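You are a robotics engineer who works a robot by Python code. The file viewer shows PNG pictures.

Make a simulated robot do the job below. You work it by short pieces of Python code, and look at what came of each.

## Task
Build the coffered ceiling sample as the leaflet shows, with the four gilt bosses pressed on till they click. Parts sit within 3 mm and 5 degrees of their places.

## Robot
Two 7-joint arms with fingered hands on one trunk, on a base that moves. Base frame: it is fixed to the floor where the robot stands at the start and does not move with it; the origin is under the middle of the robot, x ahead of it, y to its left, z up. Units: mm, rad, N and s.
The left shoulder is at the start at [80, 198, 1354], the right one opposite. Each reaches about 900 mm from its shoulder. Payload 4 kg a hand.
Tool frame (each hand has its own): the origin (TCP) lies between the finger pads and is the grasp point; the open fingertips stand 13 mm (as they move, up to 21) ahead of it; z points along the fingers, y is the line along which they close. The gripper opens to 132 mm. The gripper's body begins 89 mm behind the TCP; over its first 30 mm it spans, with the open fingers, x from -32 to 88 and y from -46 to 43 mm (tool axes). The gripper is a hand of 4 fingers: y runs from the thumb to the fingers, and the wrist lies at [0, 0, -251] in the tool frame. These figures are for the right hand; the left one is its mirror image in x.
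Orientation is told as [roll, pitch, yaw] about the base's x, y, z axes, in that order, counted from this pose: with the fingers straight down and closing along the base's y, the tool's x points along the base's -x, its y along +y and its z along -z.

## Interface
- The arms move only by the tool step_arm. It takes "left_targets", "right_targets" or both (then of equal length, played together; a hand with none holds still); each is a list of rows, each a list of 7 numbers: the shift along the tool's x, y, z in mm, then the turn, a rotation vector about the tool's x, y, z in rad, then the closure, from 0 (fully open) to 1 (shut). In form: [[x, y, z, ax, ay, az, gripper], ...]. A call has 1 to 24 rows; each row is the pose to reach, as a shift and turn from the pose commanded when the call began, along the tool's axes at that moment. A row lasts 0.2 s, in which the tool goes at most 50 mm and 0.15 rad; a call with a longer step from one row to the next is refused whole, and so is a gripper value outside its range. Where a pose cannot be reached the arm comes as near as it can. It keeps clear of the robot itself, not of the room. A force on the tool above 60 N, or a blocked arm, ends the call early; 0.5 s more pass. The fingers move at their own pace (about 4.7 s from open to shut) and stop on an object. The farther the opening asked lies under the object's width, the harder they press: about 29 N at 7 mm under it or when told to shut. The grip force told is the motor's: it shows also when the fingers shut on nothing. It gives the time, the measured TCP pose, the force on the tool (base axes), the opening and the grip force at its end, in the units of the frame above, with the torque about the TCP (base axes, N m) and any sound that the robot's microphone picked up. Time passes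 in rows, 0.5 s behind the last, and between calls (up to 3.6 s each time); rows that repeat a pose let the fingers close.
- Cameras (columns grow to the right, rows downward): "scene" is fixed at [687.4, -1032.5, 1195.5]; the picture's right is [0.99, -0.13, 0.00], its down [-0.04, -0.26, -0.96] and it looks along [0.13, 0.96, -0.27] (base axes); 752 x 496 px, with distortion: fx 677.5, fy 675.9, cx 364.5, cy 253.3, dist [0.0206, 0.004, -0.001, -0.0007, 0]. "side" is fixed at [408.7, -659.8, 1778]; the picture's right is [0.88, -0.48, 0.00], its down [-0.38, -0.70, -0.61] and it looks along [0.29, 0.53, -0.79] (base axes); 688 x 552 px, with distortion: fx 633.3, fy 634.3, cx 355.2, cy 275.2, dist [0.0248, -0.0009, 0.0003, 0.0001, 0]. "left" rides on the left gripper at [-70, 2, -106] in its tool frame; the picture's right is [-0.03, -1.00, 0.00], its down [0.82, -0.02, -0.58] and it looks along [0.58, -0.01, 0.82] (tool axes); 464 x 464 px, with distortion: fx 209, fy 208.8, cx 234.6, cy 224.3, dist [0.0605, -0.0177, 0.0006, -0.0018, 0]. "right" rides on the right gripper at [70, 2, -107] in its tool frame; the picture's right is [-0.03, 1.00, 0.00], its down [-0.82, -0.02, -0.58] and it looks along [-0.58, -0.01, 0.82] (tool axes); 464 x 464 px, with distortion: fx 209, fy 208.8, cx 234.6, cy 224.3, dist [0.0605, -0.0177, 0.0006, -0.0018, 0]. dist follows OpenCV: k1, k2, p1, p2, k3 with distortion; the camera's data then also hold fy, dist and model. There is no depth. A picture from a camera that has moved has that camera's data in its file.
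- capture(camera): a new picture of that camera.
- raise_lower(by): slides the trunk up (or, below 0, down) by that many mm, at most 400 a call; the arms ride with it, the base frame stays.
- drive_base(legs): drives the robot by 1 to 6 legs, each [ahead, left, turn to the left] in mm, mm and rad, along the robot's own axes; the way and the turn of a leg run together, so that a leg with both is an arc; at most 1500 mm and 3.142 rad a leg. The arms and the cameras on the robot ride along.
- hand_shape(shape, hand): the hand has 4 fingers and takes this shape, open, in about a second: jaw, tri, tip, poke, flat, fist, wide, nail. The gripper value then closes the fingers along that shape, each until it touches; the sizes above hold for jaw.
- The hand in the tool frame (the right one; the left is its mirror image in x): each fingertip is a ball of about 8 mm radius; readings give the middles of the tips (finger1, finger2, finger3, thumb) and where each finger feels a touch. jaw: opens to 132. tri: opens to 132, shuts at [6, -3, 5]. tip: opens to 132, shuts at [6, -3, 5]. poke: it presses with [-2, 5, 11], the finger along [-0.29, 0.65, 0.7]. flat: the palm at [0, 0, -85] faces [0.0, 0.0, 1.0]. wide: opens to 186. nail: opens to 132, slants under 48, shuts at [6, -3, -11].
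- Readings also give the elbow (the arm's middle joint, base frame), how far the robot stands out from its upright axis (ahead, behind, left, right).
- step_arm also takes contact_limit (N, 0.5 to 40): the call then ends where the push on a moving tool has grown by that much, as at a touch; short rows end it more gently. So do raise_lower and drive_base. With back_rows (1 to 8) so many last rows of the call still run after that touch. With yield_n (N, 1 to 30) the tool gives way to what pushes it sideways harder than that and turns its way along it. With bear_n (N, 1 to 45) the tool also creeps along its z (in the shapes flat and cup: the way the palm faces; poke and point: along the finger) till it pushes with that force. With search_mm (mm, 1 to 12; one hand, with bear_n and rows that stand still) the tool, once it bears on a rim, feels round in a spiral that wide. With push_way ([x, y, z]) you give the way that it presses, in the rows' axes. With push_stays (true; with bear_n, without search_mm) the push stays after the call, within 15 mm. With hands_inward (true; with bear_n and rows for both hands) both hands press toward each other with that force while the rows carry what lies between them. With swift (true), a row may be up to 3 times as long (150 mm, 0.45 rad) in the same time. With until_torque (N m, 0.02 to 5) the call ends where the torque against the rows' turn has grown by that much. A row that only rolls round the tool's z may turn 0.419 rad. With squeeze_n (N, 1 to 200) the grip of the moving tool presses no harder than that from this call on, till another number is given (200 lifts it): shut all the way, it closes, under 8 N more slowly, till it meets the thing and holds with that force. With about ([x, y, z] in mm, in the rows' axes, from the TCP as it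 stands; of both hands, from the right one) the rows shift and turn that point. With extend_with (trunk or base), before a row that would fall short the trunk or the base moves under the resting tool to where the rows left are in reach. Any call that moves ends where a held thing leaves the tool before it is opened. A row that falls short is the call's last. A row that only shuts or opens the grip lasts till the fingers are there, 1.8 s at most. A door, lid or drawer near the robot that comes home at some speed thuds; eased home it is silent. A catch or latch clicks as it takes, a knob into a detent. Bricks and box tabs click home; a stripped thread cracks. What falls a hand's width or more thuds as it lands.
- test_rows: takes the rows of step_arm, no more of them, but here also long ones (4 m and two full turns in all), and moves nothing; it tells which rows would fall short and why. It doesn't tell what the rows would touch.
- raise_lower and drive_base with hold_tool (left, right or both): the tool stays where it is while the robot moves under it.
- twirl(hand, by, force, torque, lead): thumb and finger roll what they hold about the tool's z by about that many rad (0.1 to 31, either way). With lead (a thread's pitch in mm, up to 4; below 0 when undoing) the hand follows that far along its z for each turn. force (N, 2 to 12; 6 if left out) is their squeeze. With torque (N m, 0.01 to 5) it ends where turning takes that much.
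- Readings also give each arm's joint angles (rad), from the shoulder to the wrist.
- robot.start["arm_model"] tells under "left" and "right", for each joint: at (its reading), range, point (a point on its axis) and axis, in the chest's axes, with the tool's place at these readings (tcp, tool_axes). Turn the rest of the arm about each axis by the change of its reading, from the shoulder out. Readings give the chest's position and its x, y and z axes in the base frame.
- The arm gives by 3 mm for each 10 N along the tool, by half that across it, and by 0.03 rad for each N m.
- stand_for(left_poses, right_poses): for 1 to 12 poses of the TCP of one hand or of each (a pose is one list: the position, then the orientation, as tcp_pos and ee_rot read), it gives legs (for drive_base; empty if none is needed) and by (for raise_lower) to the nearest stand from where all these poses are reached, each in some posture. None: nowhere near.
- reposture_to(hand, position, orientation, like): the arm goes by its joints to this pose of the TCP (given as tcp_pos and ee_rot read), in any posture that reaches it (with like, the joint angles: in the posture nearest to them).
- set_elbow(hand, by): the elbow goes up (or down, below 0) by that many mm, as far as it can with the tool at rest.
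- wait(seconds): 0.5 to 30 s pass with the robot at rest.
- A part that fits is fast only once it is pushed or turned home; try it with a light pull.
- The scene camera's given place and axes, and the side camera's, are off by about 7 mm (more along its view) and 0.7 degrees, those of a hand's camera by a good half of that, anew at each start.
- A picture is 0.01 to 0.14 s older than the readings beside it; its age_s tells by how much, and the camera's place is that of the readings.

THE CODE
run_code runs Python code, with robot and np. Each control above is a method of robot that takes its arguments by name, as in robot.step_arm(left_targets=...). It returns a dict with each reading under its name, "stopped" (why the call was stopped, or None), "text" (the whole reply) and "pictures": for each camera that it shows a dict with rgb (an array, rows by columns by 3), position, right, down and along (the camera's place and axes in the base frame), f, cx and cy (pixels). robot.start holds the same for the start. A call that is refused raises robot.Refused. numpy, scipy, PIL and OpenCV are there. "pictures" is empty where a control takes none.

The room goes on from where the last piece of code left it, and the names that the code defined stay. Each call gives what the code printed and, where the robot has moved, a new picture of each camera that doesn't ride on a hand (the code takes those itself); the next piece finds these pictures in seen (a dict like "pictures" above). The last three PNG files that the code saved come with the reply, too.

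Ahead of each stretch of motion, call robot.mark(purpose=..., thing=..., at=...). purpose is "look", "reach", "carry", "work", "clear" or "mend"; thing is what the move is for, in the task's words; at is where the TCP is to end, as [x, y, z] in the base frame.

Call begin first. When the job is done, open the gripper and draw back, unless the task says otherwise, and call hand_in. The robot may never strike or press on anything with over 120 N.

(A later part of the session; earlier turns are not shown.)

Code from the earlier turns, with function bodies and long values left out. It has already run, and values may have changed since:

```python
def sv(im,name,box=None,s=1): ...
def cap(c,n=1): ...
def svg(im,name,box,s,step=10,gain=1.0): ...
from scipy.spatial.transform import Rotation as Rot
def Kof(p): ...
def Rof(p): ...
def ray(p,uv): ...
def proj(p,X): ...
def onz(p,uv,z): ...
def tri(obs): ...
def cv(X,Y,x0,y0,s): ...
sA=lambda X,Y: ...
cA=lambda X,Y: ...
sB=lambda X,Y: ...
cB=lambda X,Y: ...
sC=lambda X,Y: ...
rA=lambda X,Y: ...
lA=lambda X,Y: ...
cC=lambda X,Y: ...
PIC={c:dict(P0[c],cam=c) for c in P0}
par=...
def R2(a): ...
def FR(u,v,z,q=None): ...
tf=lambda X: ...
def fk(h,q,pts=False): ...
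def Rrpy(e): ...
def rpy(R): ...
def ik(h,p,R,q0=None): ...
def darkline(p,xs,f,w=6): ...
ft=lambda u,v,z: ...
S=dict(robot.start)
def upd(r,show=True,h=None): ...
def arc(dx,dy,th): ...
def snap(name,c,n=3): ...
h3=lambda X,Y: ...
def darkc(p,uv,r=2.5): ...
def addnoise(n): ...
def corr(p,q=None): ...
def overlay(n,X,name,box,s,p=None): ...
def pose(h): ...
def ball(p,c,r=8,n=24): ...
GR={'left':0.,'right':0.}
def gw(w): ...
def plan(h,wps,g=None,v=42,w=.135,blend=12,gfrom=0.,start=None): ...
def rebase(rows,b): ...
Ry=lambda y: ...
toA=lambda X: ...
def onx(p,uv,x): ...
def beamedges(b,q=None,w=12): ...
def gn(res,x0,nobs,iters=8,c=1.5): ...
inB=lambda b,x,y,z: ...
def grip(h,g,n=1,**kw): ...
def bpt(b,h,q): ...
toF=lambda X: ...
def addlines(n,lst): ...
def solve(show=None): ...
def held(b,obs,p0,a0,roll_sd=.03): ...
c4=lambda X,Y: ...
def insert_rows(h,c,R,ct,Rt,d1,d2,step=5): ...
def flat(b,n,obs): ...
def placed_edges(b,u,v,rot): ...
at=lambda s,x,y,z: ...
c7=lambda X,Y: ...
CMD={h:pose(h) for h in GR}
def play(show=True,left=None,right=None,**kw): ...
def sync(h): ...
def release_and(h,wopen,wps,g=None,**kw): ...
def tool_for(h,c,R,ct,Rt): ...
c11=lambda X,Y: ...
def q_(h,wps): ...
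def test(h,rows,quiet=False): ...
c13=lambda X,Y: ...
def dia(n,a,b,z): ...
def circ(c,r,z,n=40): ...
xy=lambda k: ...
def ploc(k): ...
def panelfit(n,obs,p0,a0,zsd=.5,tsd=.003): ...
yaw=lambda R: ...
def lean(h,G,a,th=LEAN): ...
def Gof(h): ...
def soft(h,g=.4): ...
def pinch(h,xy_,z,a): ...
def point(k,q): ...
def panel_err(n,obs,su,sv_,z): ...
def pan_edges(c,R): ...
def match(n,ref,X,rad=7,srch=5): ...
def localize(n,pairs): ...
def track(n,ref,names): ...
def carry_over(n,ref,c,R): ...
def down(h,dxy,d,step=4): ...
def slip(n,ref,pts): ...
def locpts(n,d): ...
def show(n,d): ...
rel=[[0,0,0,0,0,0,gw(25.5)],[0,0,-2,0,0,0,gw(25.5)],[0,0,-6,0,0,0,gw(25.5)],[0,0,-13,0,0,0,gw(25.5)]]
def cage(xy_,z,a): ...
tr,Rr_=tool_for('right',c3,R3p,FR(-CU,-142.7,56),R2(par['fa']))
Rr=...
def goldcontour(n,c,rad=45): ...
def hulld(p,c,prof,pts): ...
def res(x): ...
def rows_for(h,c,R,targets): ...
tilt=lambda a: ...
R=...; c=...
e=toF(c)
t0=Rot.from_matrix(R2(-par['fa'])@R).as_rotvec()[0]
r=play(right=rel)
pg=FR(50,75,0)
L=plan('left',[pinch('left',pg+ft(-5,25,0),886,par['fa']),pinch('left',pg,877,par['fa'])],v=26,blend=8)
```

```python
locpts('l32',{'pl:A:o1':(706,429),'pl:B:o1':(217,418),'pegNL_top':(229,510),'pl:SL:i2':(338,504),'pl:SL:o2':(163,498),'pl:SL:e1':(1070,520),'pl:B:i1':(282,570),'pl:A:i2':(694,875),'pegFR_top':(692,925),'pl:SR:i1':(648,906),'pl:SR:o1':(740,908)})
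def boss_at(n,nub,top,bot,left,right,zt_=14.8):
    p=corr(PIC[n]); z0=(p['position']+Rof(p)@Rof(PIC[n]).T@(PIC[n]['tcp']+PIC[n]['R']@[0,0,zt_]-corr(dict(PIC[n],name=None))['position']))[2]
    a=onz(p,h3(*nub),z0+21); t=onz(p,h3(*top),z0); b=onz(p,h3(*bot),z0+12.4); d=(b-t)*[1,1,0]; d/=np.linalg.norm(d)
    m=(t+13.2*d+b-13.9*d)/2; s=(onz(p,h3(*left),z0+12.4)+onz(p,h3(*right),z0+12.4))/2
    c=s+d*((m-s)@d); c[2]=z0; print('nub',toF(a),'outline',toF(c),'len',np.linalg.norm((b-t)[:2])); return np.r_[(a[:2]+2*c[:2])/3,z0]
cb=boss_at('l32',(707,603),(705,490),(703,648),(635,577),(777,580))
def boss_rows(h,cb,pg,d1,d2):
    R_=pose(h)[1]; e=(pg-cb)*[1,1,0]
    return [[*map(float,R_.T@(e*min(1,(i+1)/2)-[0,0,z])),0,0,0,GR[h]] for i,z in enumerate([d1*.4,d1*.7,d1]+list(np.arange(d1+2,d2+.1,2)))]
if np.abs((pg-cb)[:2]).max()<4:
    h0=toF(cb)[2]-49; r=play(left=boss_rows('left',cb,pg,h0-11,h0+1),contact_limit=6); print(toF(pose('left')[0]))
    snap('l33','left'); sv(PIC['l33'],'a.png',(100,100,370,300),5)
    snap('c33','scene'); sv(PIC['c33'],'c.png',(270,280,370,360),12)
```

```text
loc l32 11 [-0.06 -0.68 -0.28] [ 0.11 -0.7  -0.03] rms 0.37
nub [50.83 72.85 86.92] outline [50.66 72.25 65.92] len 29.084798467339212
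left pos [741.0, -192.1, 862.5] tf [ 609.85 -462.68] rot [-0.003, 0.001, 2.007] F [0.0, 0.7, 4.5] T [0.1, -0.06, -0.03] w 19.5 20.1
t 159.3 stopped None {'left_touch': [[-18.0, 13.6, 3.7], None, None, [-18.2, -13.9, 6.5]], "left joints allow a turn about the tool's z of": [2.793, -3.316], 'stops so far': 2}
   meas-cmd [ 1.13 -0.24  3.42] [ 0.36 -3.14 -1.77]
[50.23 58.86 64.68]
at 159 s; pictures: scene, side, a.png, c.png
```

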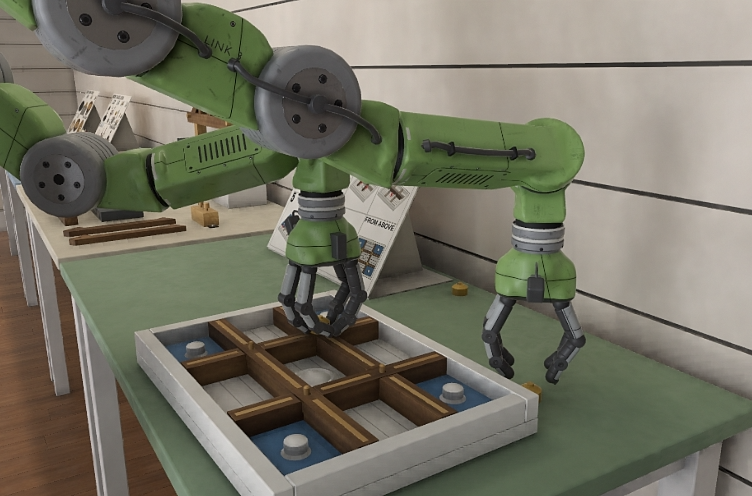

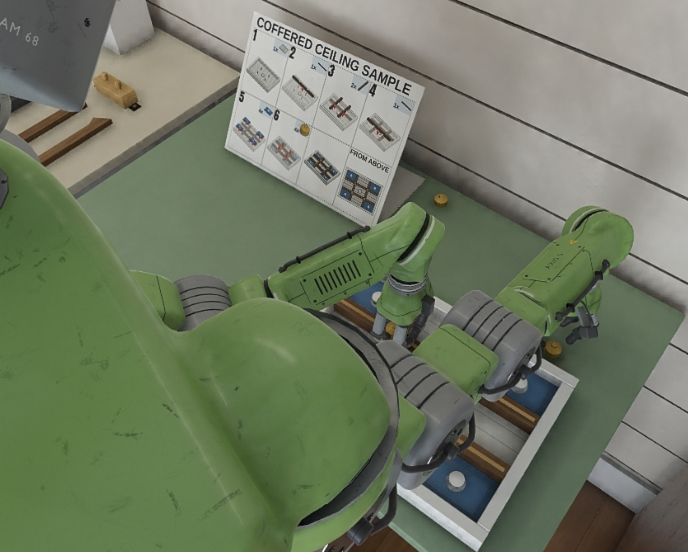

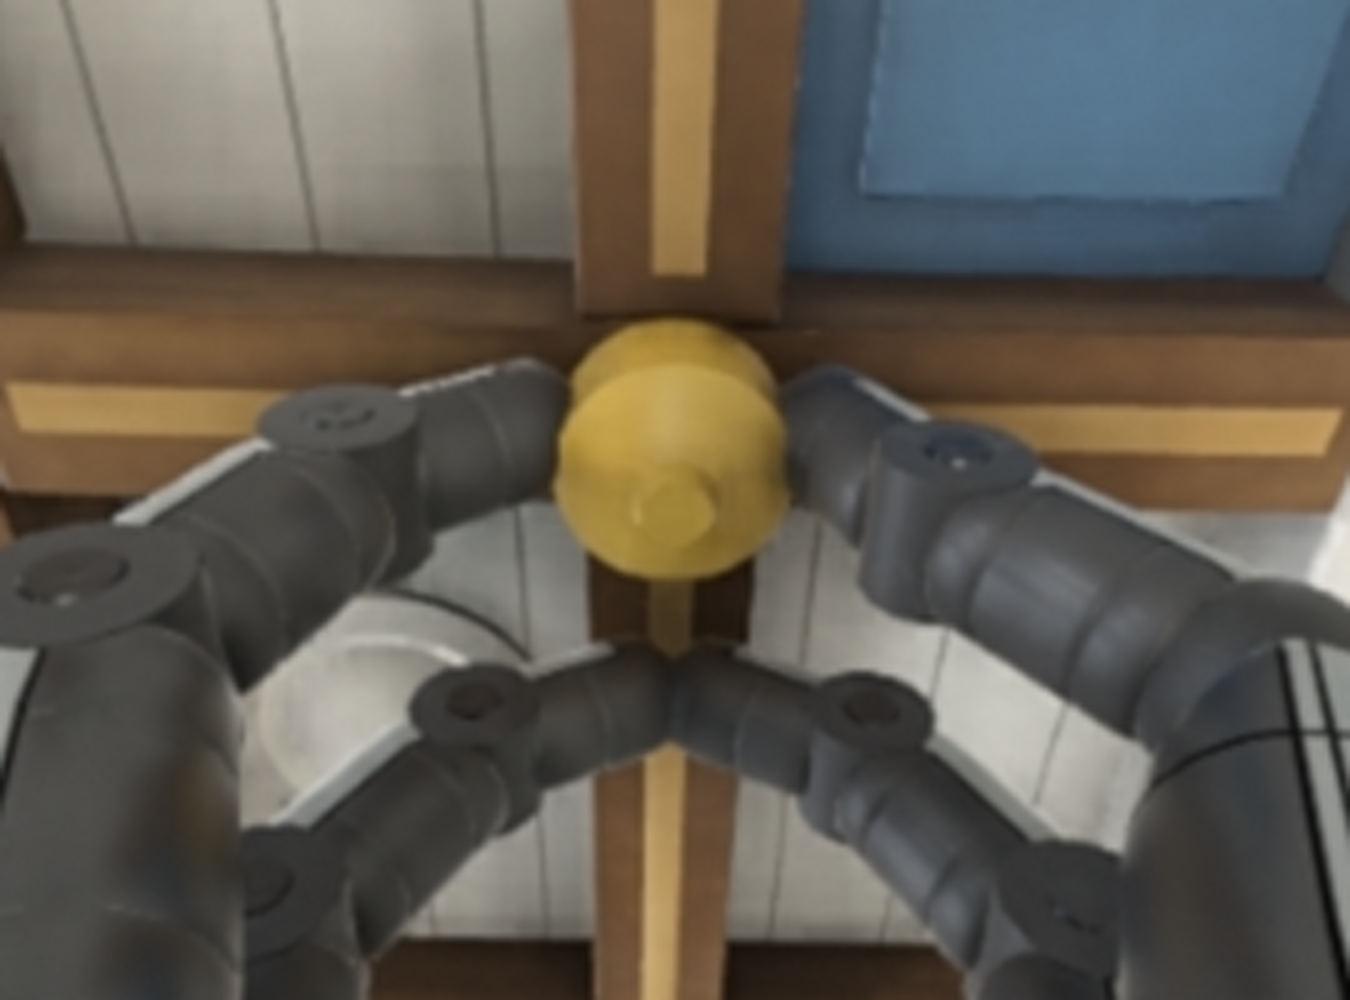

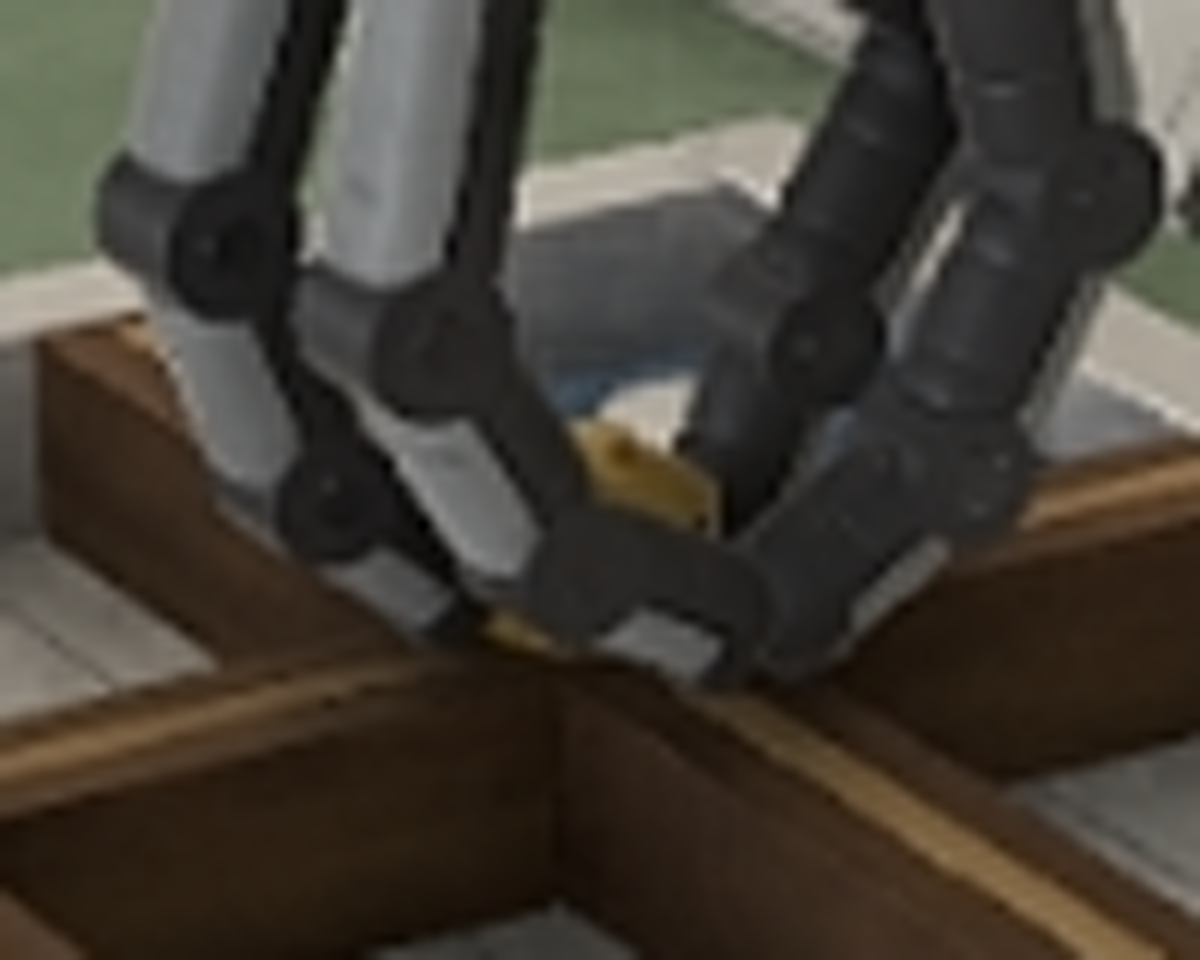

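```python
import inspect
print(pose('left'), CMD['left'], GR)
print(pose('right'), CMD['right'])
```

```text
(array([ 741. , -192.1,  862.5]), array([[ 0.42, -0.91,  0.  ],
       [-0.91, -0.42,  0.  ],
       [ 0.  , -0.  , -1.  ]])) (array([ 739.87, -191.86,  859.08]), array([[ 0.42, -0.91, -0.  ],
       [-0.91, -0.42,  0.  ],
       [-0.  , -0.  , -1.  ]])) {'left': 0.8939393939393939, 'right': 0.7272727272727273}
(array([ 983.9, -301.2,  837.8]), array([[-0.34, -0.94, -0.  ],
       [-0.94,  0.34,  0.  ],
       [ 0.  ,  0.  , -1.  ]])) (array([ 983.73, -301.08,  838.  ]), array([[-0.34, -0.94, -0.  ],
       [-0.94,  0.34,  0.  ],
       [ 0.  , -0.  , -1.  ]]))
at 159 s; pictures: none, as the robot has not moved
```

```python
robot.mark(purpose='work',thing='gilt boss on far-left peg',at=[float(x) for x in pose('left')[0]-[0,0,1]])
r=grip('left',GR['left'],6,bear_n=18)
print(r['text']); print(toF(pose('left')[0]))
snap('l40','left'); sv(PIC['l40'],'a.png',(0,0,464,370),3)
```

```text
left pos [741.3, -191.5, 861.1] tf [ 610.35 -462.24] rot [-0.006, -0.003, 2.009] F [-2.7, 1.4, 19.2] T [0.3, 0.21, 0.02] w 19.9 20.0
t 160.6 stopped None {'left_mean force': [-2.32, 0.75, 16.1], 'left_touch': [[-17.7, 14.5, 6.8], None, None, [-18.6, -14.5, 6.3]], 'right_mean force': [0.0, -0.07, 0.04], "left joints allow a turn about the tool's z of": [2.793, -3.316], 'stops so far': 2}
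   meas-cmd [0. 0. 0.] [0. 0. 0.]
time_s: 160.6
left_tcp_pos: [741.3, -191.5, 861.1]
left_ee_rot: [-0.006, -0.003, 2.009]
left_wrist_force: [-2.7, 1.4, 19.2]
left_mean force: [-2.32, 0.75, 16.1]
left_wrist_torque: [0.3, 0.21, 0.02]
left_gripper_width: 19.9
left_gripper_force: 20.0
left_shape: tri
left_fingertips: [[-18.2, 18.8, 4.0], [18.0, 5.5, 0.0], [18.1, -4.0, -0.3], [-18.3, -17.6, 3.7]]
left_touch: [[-17.7, 14.5, 6.8], -, -, [-18.6, -14.5, 6.3]]
left_joint angles: [-0.52, 0.145, 0.49, 1.192, 2.293, 2.302, -0.281]
left_elbow: [439.7, -155.6, 1069.2]
right_tcp_pos: [981.8, -299.5, 838.7]
right_ee_rot: [0.002, -0.001, 1.223]
right_wrist_force: [0.7, 0.2, 0.1]
right_mean force: [0.0, -0.07, 0.04]
right_wrist_torque: [-0.02, -0.01, 0.0]
right_gripper_width: 35.5
right_gripper_force: 0.1
right_shape: jaw
right_fingertips: [[18.4, 26.1, 5.4], [-18.1, 25.6, 4.9], [-18.5, -25.7, 5.2], [18.2, -26.2, 5.8]]
right_joint angles: [0.042, 0.852, 0.066, 0.52, 2.611, 1.731, 0.169]
right_elbow: [704.0, -403.7, 1165.8]
left joints allow a turn about the tool's z of: [2.793, -3.316]
trunk travel left (down, up): [-760.0, 80.0]
robot x, y, heading: [291.4, -351.8, 0.393]
stands out: [725.0, 275.0, 290.0, 298.0]
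chest position: [289.6, -348.2, 1350.8]
chest axes: [[0.9232, 0.3842, -0.0009], [-0.3842, 0.9232, 0.0003], [0.0009, 0.0001, 1.0]]
stops so far: 2
[50.76 59.28 63.28]
at 161 s; pictures: scene, side, a.png
```

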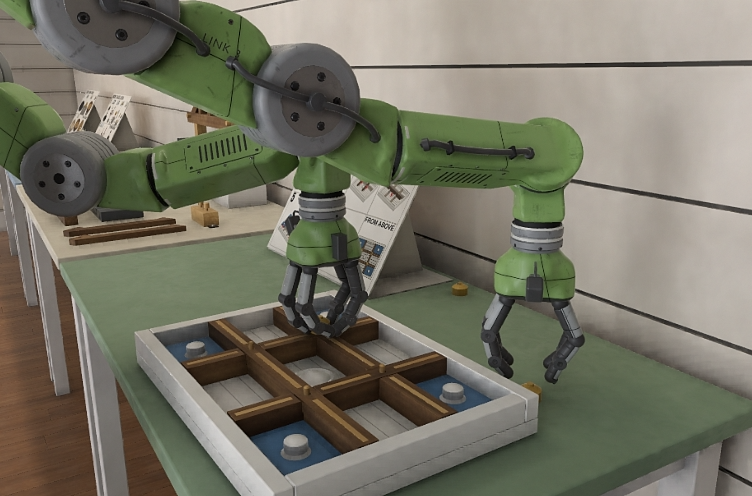

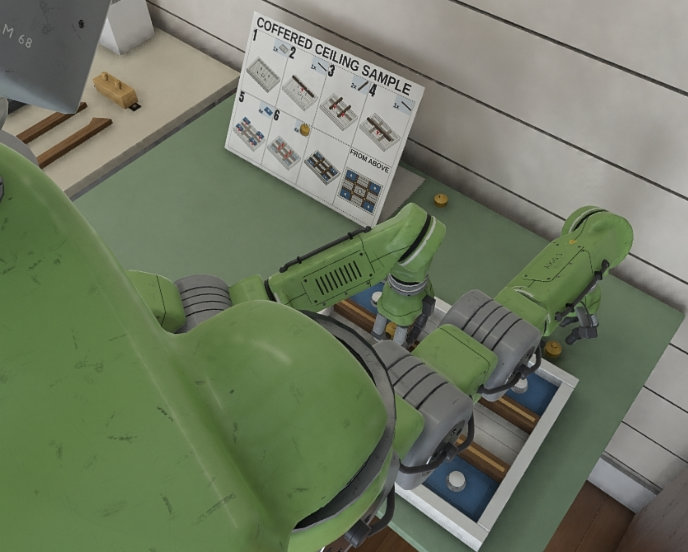

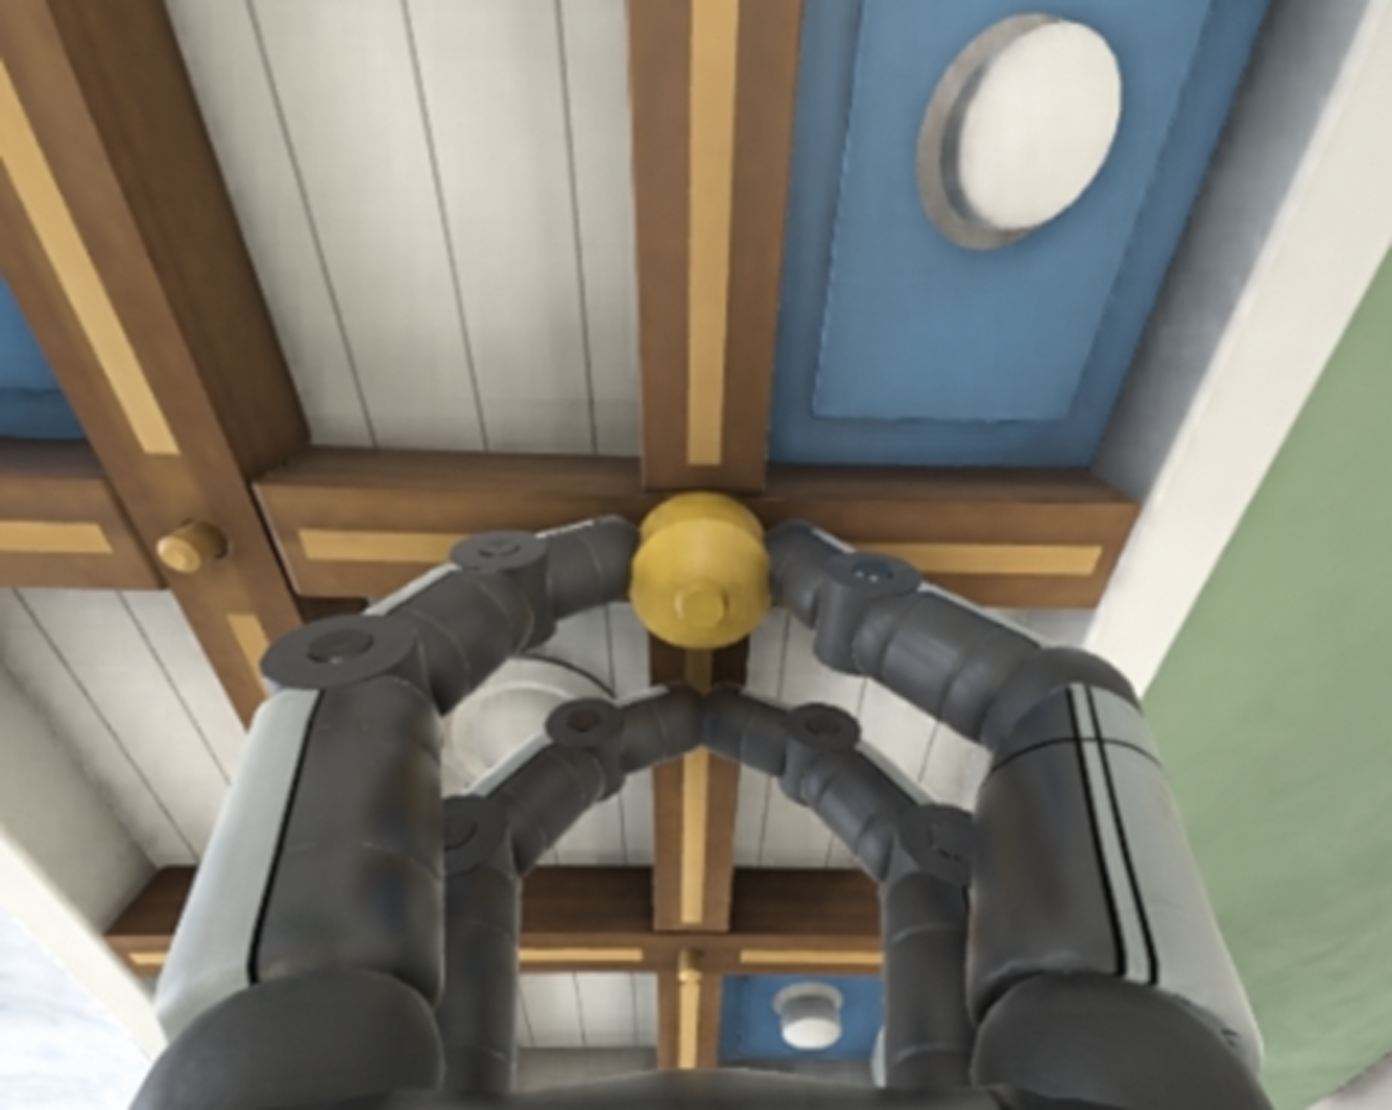

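```python
r=grip('left',GR['left'],6,bear_n=30,squeeze_n=29)
print(r['left_fingertips']); print(toF(pose('left')[0]), r['chest axes'], r['chest position'])
snap('l41','left'); sv(PIC['l41'],'a.png',(0,0,464,370),3)
```

```text
left pos [742.6, -191.1, 860.1] tf [ 611.71 -462.37] rot [-0.008, -0.006, 2.01] F [-5.9, 1.2, 29.5] T [0.44, 0.37, 0.02] w 21.4 29.3
t 162.0 stopped None {'left_mean force': [-4.32, 1.7, 27.39], 'left_touch': [[-17.9, 15.8, 6.9], None, None, [-18.4, -12.7, 6.0]], 'right_mean force': [0.12, -0.1, -0.11], "left joints allow a turn about the tool's z of": [2.793, -3.316], 'stops so far': 2}
   meas-cmd [0. 0. 0.] [0. 0. 0.]
[[-17.8, 19.8, 2.9], [18.0, 5.5, 0.0], [18.1, -4.0, -0.3], [-19.1, -15.7, 3.2]]
[52.11 59.09 62.28] [[0.9232, 0.3843, 0.0006], [-0.3843, 0.9232, -0.0001], [-0.0006, -0.0002, 1.0]] [286.6, -348.5, 1348.6]
at 162 s; pictures: scene, side, a.png
```

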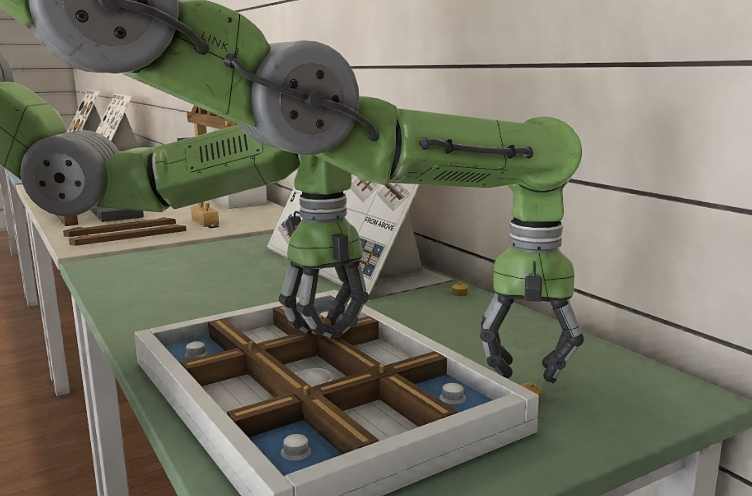

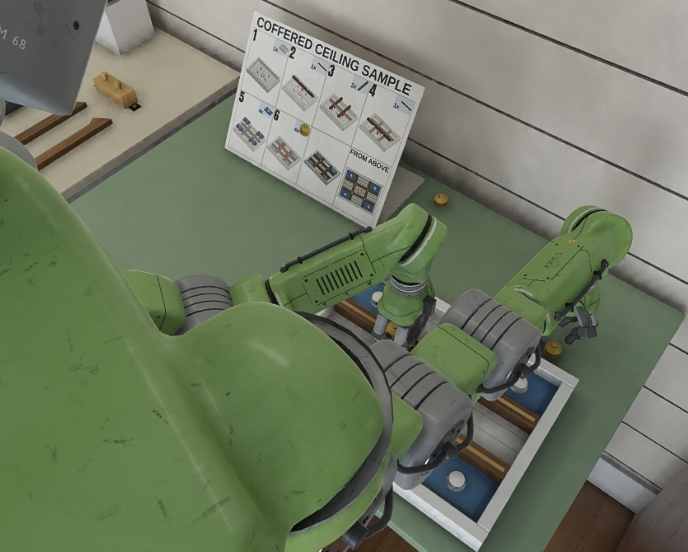

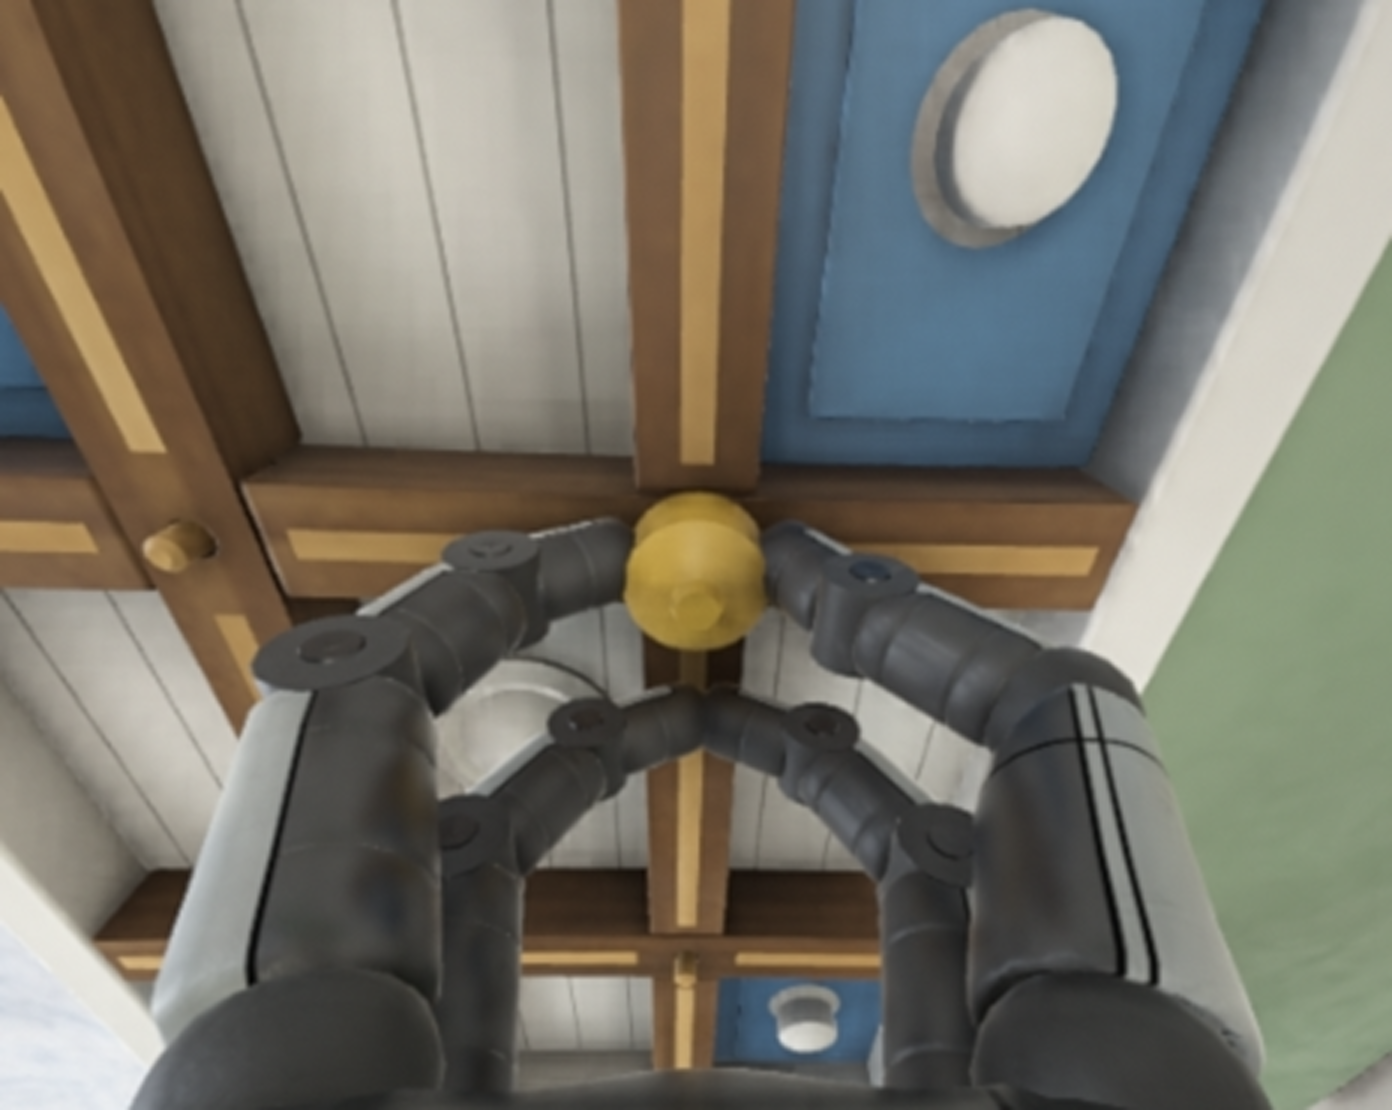

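```python
print([k for k in robot.start]); print([ (k,S[k]) for k in S if k not in robot.start])
print(list(PIC)[-14:])
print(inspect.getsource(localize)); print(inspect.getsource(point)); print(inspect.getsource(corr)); print(par)
snap('s41','scene'); sv(PIC['s41'],'a.png',(270,280,410,390),9)
sv(PIC['l41'],'b.png',(185,140,285,240),12)
```

```text
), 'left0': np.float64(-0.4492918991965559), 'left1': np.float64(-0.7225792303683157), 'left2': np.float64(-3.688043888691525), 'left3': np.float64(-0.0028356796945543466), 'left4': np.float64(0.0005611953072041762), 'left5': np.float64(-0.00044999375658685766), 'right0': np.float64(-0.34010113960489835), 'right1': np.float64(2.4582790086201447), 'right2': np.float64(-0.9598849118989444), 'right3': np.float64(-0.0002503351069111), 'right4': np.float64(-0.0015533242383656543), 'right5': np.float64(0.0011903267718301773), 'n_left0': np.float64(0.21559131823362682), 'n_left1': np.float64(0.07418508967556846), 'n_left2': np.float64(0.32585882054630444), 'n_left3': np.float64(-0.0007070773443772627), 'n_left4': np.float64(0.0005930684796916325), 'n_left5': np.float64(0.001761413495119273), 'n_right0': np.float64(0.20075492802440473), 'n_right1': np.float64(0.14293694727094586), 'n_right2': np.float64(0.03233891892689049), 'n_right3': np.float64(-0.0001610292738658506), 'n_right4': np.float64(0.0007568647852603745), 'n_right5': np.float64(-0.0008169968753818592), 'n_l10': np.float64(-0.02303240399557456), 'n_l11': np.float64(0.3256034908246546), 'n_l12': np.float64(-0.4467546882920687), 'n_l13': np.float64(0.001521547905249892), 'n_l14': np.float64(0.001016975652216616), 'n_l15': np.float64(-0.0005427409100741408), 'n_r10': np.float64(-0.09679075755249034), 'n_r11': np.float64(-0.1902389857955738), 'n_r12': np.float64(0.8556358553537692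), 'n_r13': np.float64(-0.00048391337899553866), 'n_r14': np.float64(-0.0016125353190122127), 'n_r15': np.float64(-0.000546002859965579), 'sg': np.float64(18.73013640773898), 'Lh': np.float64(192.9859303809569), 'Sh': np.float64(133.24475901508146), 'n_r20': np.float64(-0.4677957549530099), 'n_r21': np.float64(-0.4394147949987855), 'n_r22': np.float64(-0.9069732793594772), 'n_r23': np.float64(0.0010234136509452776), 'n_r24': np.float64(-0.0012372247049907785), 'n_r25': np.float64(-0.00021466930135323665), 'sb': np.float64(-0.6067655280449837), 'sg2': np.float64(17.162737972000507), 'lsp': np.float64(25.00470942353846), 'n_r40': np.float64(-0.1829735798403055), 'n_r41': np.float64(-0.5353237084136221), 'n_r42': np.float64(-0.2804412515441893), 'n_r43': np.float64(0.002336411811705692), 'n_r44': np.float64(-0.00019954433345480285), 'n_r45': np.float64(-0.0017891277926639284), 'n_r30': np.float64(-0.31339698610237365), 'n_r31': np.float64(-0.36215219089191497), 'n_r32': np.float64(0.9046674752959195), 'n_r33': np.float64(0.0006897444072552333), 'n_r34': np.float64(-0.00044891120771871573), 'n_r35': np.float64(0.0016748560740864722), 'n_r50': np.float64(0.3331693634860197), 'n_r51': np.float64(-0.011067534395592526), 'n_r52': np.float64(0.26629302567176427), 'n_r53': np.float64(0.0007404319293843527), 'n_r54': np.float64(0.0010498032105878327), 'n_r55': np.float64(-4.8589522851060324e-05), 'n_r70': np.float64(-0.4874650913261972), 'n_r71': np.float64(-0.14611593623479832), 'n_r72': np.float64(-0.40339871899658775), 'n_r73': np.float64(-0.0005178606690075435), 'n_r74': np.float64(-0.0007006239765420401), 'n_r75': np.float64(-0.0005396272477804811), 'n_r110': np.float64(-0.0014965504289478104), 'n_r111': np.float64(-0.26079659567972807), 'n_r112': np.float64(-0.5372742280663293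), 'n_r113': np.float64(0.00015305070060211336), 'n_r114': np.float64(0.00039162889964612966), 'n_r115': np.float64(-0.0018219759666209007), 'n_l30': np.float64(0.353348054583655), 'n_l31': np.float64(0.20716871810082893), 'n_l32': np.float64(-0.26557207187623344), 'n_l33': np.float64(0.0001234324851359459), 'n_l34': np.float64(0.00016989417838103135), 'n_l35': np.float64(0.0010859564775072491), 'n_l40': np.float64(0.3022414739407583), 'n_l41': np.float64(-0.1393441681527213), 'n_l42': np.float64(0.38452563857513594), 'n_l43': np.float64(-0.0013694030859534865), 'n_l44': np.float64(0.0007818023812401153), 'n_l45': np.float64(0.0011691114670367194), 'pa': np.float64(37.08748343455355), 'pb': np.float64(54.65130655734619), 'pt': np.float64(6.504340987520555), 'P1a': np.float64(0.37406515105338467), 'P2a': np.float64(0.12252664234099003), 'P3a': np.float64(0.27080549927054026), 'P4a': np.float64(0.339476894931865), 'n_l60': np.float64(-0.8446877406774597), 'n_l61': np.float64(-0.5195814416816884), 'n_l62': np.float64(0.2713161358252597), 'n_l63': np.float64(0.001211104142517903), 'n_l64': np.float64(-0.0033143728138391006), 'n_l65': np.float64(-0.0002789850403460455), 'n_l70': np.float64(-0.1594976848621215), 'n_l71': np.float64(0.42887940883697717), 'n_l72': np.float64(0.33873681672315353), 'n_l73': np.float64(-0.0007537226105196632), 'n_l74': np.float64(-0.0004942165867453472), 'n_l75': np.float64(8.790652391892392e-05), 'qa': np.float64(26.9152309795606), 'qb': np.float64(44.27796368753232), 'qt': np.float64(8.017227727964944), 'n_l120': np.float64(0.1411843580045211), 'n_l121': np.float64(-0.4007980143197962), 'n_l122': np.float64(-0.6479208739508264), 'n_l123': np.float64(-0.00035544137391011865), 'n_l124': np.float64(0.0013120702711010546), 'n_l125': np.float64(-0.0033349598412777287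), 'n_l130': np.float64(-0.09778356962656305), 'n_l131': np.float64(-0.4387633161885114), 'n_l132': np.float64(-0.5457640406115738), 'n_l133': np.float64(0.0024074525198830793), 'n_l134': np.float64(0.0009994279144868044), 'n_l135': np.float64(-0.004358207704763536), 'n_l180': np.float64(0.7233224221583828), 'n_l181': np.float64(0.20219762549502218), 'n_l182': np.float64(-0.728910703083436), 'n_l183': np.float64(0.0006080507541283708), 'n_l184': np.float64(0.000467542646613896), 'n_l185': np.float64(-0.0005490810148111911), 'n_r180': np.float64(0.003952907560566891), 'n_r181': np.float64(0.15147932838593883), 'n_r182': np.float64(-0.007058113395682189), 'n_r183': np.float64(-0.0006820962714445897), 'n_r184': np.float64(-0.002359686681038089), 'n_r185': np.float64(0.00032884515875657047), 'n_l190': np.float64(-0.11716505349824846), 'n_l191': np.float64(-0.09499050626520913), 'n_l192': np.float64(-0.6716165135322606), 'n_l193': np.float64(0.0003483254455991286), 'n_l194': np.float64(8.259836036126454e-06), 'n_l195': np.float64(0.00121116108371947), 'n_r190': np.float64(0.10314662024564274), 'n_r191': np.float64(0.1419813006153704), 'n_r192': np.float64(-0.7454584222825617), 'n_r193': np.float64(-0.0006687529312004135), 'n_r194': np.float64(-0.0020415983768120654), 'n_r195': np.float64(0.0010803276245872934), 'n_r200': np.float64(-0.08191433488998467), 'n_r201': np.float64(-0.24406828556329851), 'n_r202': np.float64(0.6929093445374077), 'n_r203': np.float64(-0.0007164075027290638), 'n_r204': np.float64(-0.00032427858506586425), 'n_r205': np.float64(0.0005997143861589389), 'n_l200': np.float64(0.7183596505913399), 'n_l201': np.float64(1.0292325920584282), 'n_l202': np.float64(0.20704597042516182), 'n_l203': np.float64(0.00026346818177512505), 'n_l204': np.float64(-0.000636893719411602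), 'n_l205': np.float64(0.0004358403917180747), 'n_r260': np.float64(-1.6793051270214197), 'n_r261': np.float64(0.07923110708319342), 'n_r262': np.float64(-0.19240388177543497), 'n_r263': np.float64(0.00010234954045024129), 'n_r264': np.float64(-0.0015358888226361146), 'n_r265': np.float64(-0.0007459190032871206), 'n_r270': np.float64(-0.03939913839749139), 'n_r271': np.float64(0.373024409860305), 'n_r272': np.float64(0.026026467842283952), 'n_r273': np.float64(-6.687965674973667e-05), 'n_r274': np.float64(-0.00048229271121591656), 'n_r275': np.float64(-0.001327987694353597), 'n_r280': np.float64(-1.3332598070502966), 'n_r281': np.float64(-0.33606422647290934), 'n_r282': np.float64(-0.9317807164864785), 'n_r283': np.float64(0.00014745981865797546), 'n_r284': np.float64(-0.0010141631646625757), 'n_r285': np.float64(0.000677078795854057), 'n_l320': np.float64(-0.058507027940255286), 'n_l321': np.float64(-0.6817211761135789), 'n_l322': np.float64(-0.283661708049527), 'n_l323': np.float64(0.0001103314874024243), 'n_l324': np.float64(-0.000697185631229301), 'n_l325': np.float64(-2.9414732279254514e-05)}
at 162 s; pictures: a.png, b.png
```

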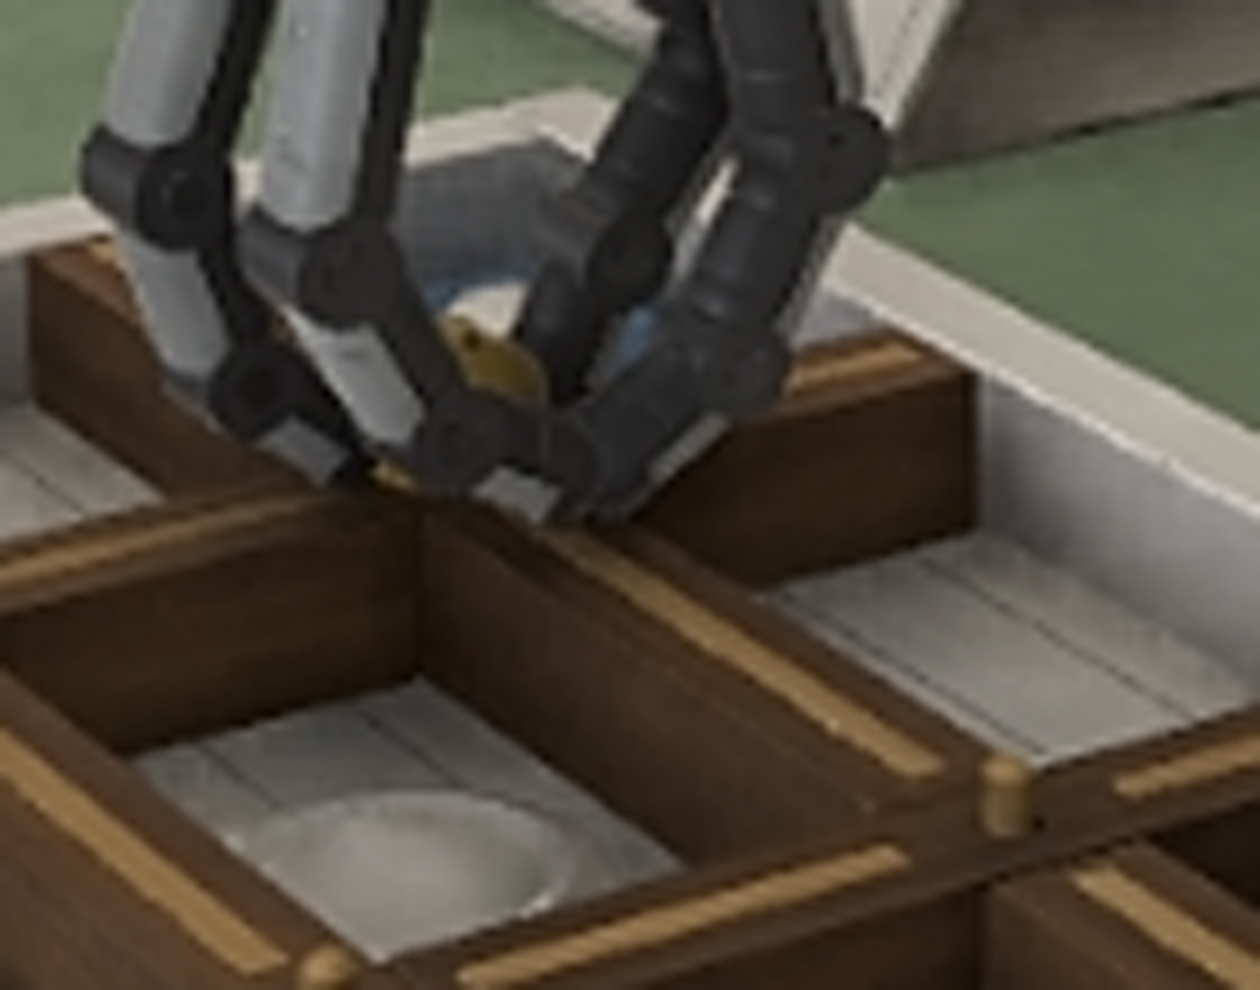

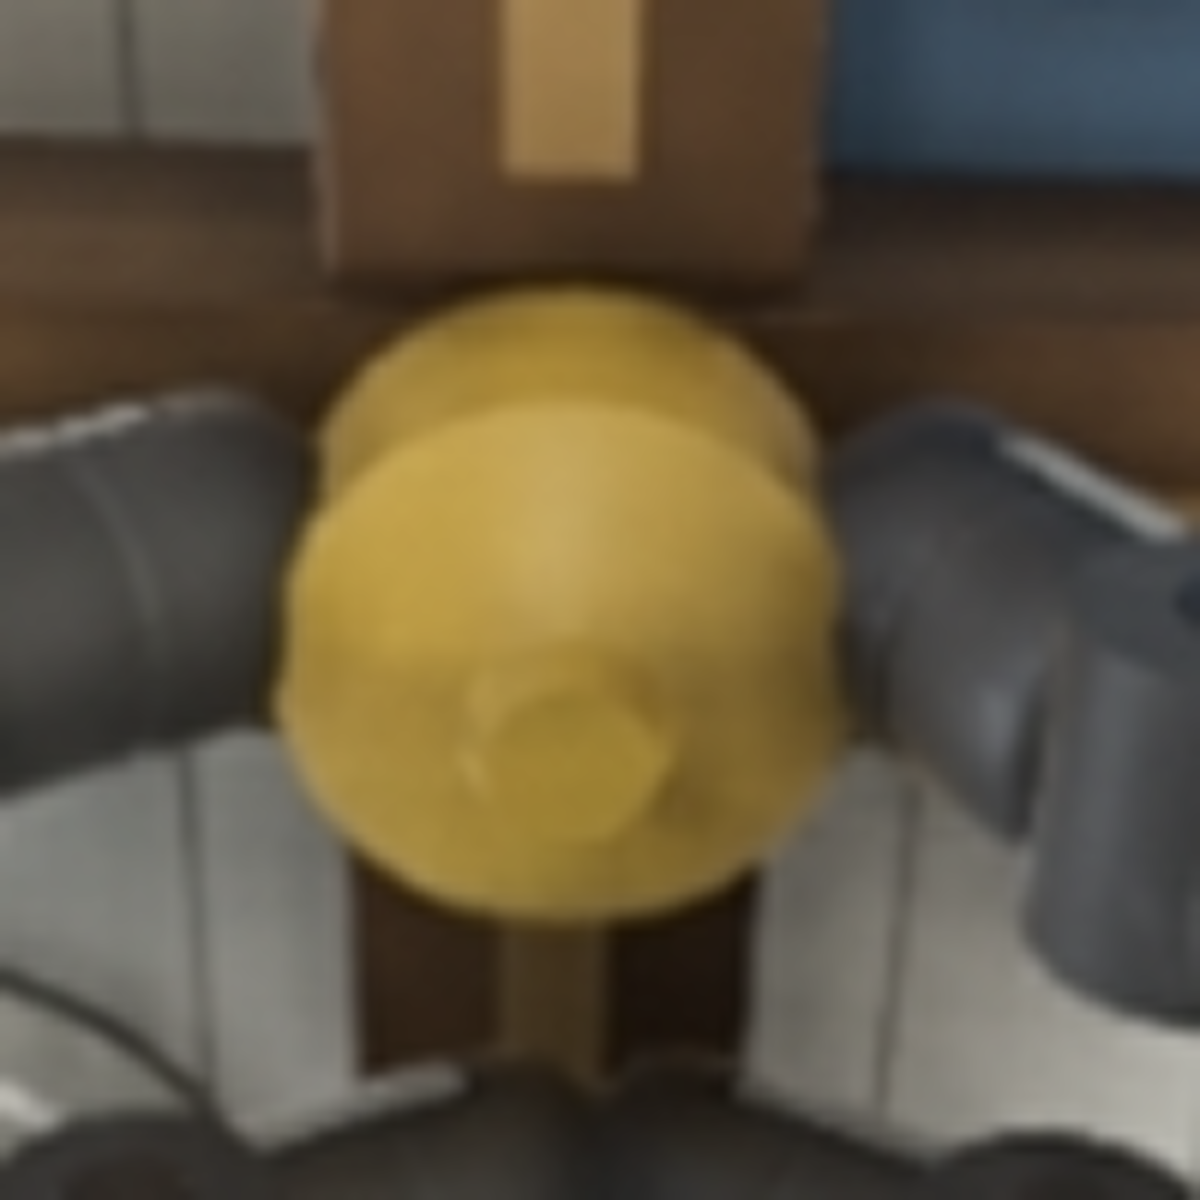

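```python
PIC['L41']=PIC['l41']
locpts('L41',{'pl:A:o1':(698,464),'pl:SL:e1':(1091,562),'pl:SL:i2':(292,544),'pl:B:o1':(151,452),'pl:B:i1':(229,615),'pl:SL:o2':(91,538),'pl:A:i2':(688,927)})
p=corr(PIC['L41'])
f=lambda X,Y:np.array([185+X/12-.5,140+Y/12-.5])
print(h3(300,300))
for z0 in (48,49,50,51,52,54):
    zz=par['zt']+z0
    print(z0,'nub',toF(onz(p,f(570,767),zz+21))[:2],'bottom far edge',toF(onz(p,f(575,283),zz))[:2],'lip far',toF(onz(p,f(572,398),zz+12.4))[:2],'lip near',toF(onz(p,f(560,925),zz+12.4))[:2],'l/r',toF(onz(p,f(275,680),zz+12.4))[:2],toF(onz(p,f(848,680),zz+12.4))[:2])
print(toF(p['position']))
```

```text
loc L41 7 [0.64 0.94 0.24] [0.18 2.68 2.4 ] rms 0.27
(99.66666666666667, 99.66666666666667)
48 nub [50.39 72.7 ] bottom far edge [50.3  88.31] lip far [50.18 87.21] lip near [50.15 58.33] l/r [35.86 72.39] [64.12 73.09]
49 nub [50.38 73.27] bottom far edge [50.29 88.65] lip far [50.17 87.6 ] lip near [50.15 58.98] l/r [35.98 72.92] [63.98 73.61]
50 nub [50.37 73.83] bottom far edge [50.29 88.99] lip far [50.16 87.99] lip near [50.14 59.63] l/r [36.1  73.44] [63.85 74.12]
51 nub [50.36 74.39] bottom far edge [50.28 89.33] lip far [50.16 88.38] lip near [50.13 60.28] l/r [36.22 73.96] [63.72 74.64]
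52 nub [50.35 74.96] bottom far edge [50.27 89.67] lip far [50.15 88.77] lip near [50.12 60.93] l/r [36.34 74.48] [63.59 75.15]
54 nub [50.33 76.08] bottom far edge [50.25 90.36] lip far [50.13 89.55] lip near [50.11 62.23] l/r [36.59 75.53] [63.32 76.19]
[ 49.33 130.38 171.43]
at 162 s; pictures: none, as the robot has not moved
```

```python
from PIL import Image
def crop(n,box,s): 
    im=Image.fromarray(np.asarray(PIC[n]['rgb']).astype(np.uint8)).crop(box); return im.resize((im.width*s,im.height*s),Image.BICUBIC)
snap('r41','right',6)
W=Image.new('RGB',(1440,1120))
for i,n in enumerate(['l32','l33','l40','l41']):
    W.paste(crop(n,(203,155,263,225),8),((i%3)*480,(i//3)*560))
W.paste(crop('r32',(203,130,263,200),8),(480,560))
W.paste(crop('s41',(445,272,475,307),16),(960,560))
W.save('a.png')
for n in ['l32','l33','l40','l41']: print(n,toF(PIC[n]['tcp']))
```

```text
l32 [50.7  56.32 80.68]
l33 [50.23 58.86 64.68]
l40 [50.76 59.28 63.28]
l41 [52.11 59.09 62.28]
at 162 s; pictures: a.png
```

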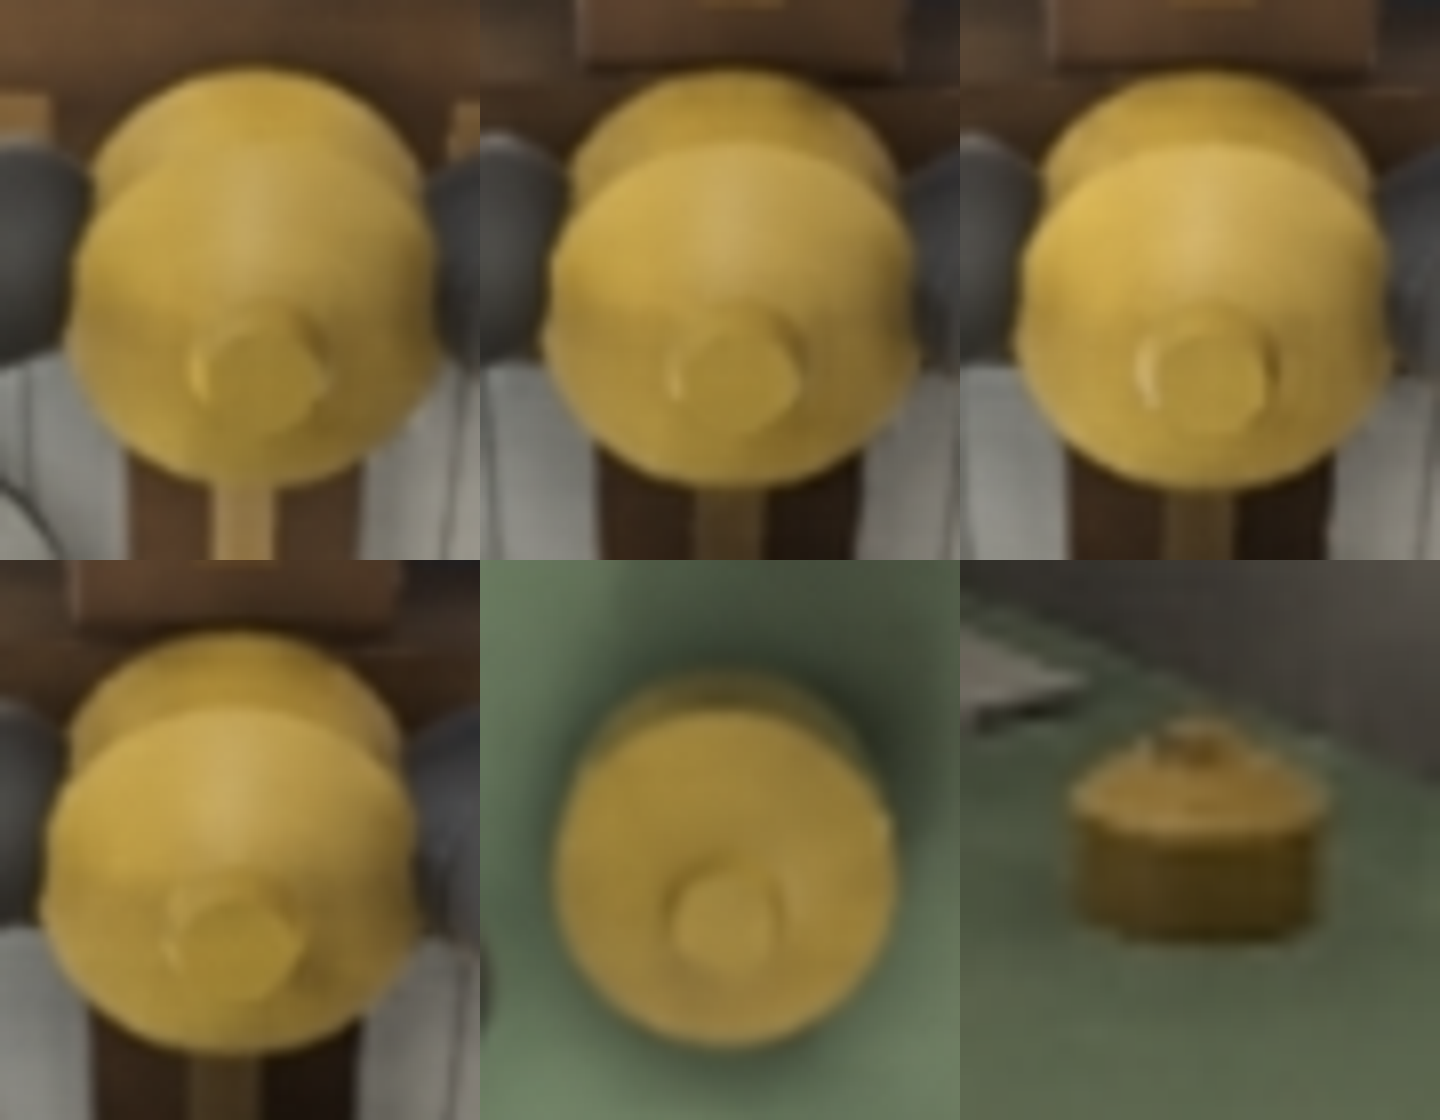

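```python
print(S['text'][-500:])
p=corr(PIC['r32'])
g=lambda X,Y:np.array([203+(X-480)/8-.5,130+(Y-560)/8-.5])
for hl in (11,12.4,14):
    z=798.5+hl
    a,b,c,d=[onz(p,g(*u),z) for u in[(553,880),(898,880),(726,708),(726,1050)]]
    ce=(c+d)/2; dirv=(c-d)/np.linalg.norm(c-d)
    print(hl,'w',np.linalg.norm(a-b),'l',np.linalg.norm(c-d),'bottom edge r',(onz(p,g(722,672),798.5)-ce)@dirv,[round((onz(p,g(724,920),798.5+hn)-ce)@dirv,2) for hn in (19,20,21,22,23)])
print(p['position'],ce)
```

```text
25.6, 4.9], [-18.5, -25.7, 5.2], [18.2, -26.2, 5.8]]
right_joint angles: [0.042, 0.86, 0.059, 0.515, 2.615, 1.726, 0.173]
right_elbow: [703.1, -399.7, 1168.2]
left joints allow a turn about the tool's z of: [2.793, -3.316]
trunk travel left (down, up): [-760.0, 80.0]
robot x, y, heading: [291.4, -351.8, 0.393]
stands out: [724.0, 275.0, 290.0, 297.0]
chest position: [286.6, -348.5, 1348.6]
chest axes: [[0.9232, 0.3843, 0.0006], [-0.3843, 0.9232, -0.0001], [-0.0006, -0.0002, 1.0]]
stops so far: 2
11 w 29.175028624685442 l 29.78740257984069 bottom edge r 14.838690180610348 [np.float64(0.54), np.float64(0.94), np.float64(1.34), np.float64(1.74), np.float64(2.14)]
12.4 w 28.87796939354583 l 29.484108176196994 bottom edge r 14.306597500560951 [np.float64(0.01), np.float64(0.41), np.float64(0.81), np.float64(1.21), np.float64(1.6)]
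14 w 28.5384731293863 l 29.137486000604053 bottom edge r 13.698491580504424 [np.float64(-0.6), np.float64(-0.2), np.float64(0.2), np.float64(0.6), np.float64(1.0)]
[ 959.16 -364.47  947.  ] [ 978.16 -317.02  812.5 ]
at 162 s; pictures: none, as the robot has not moved
```

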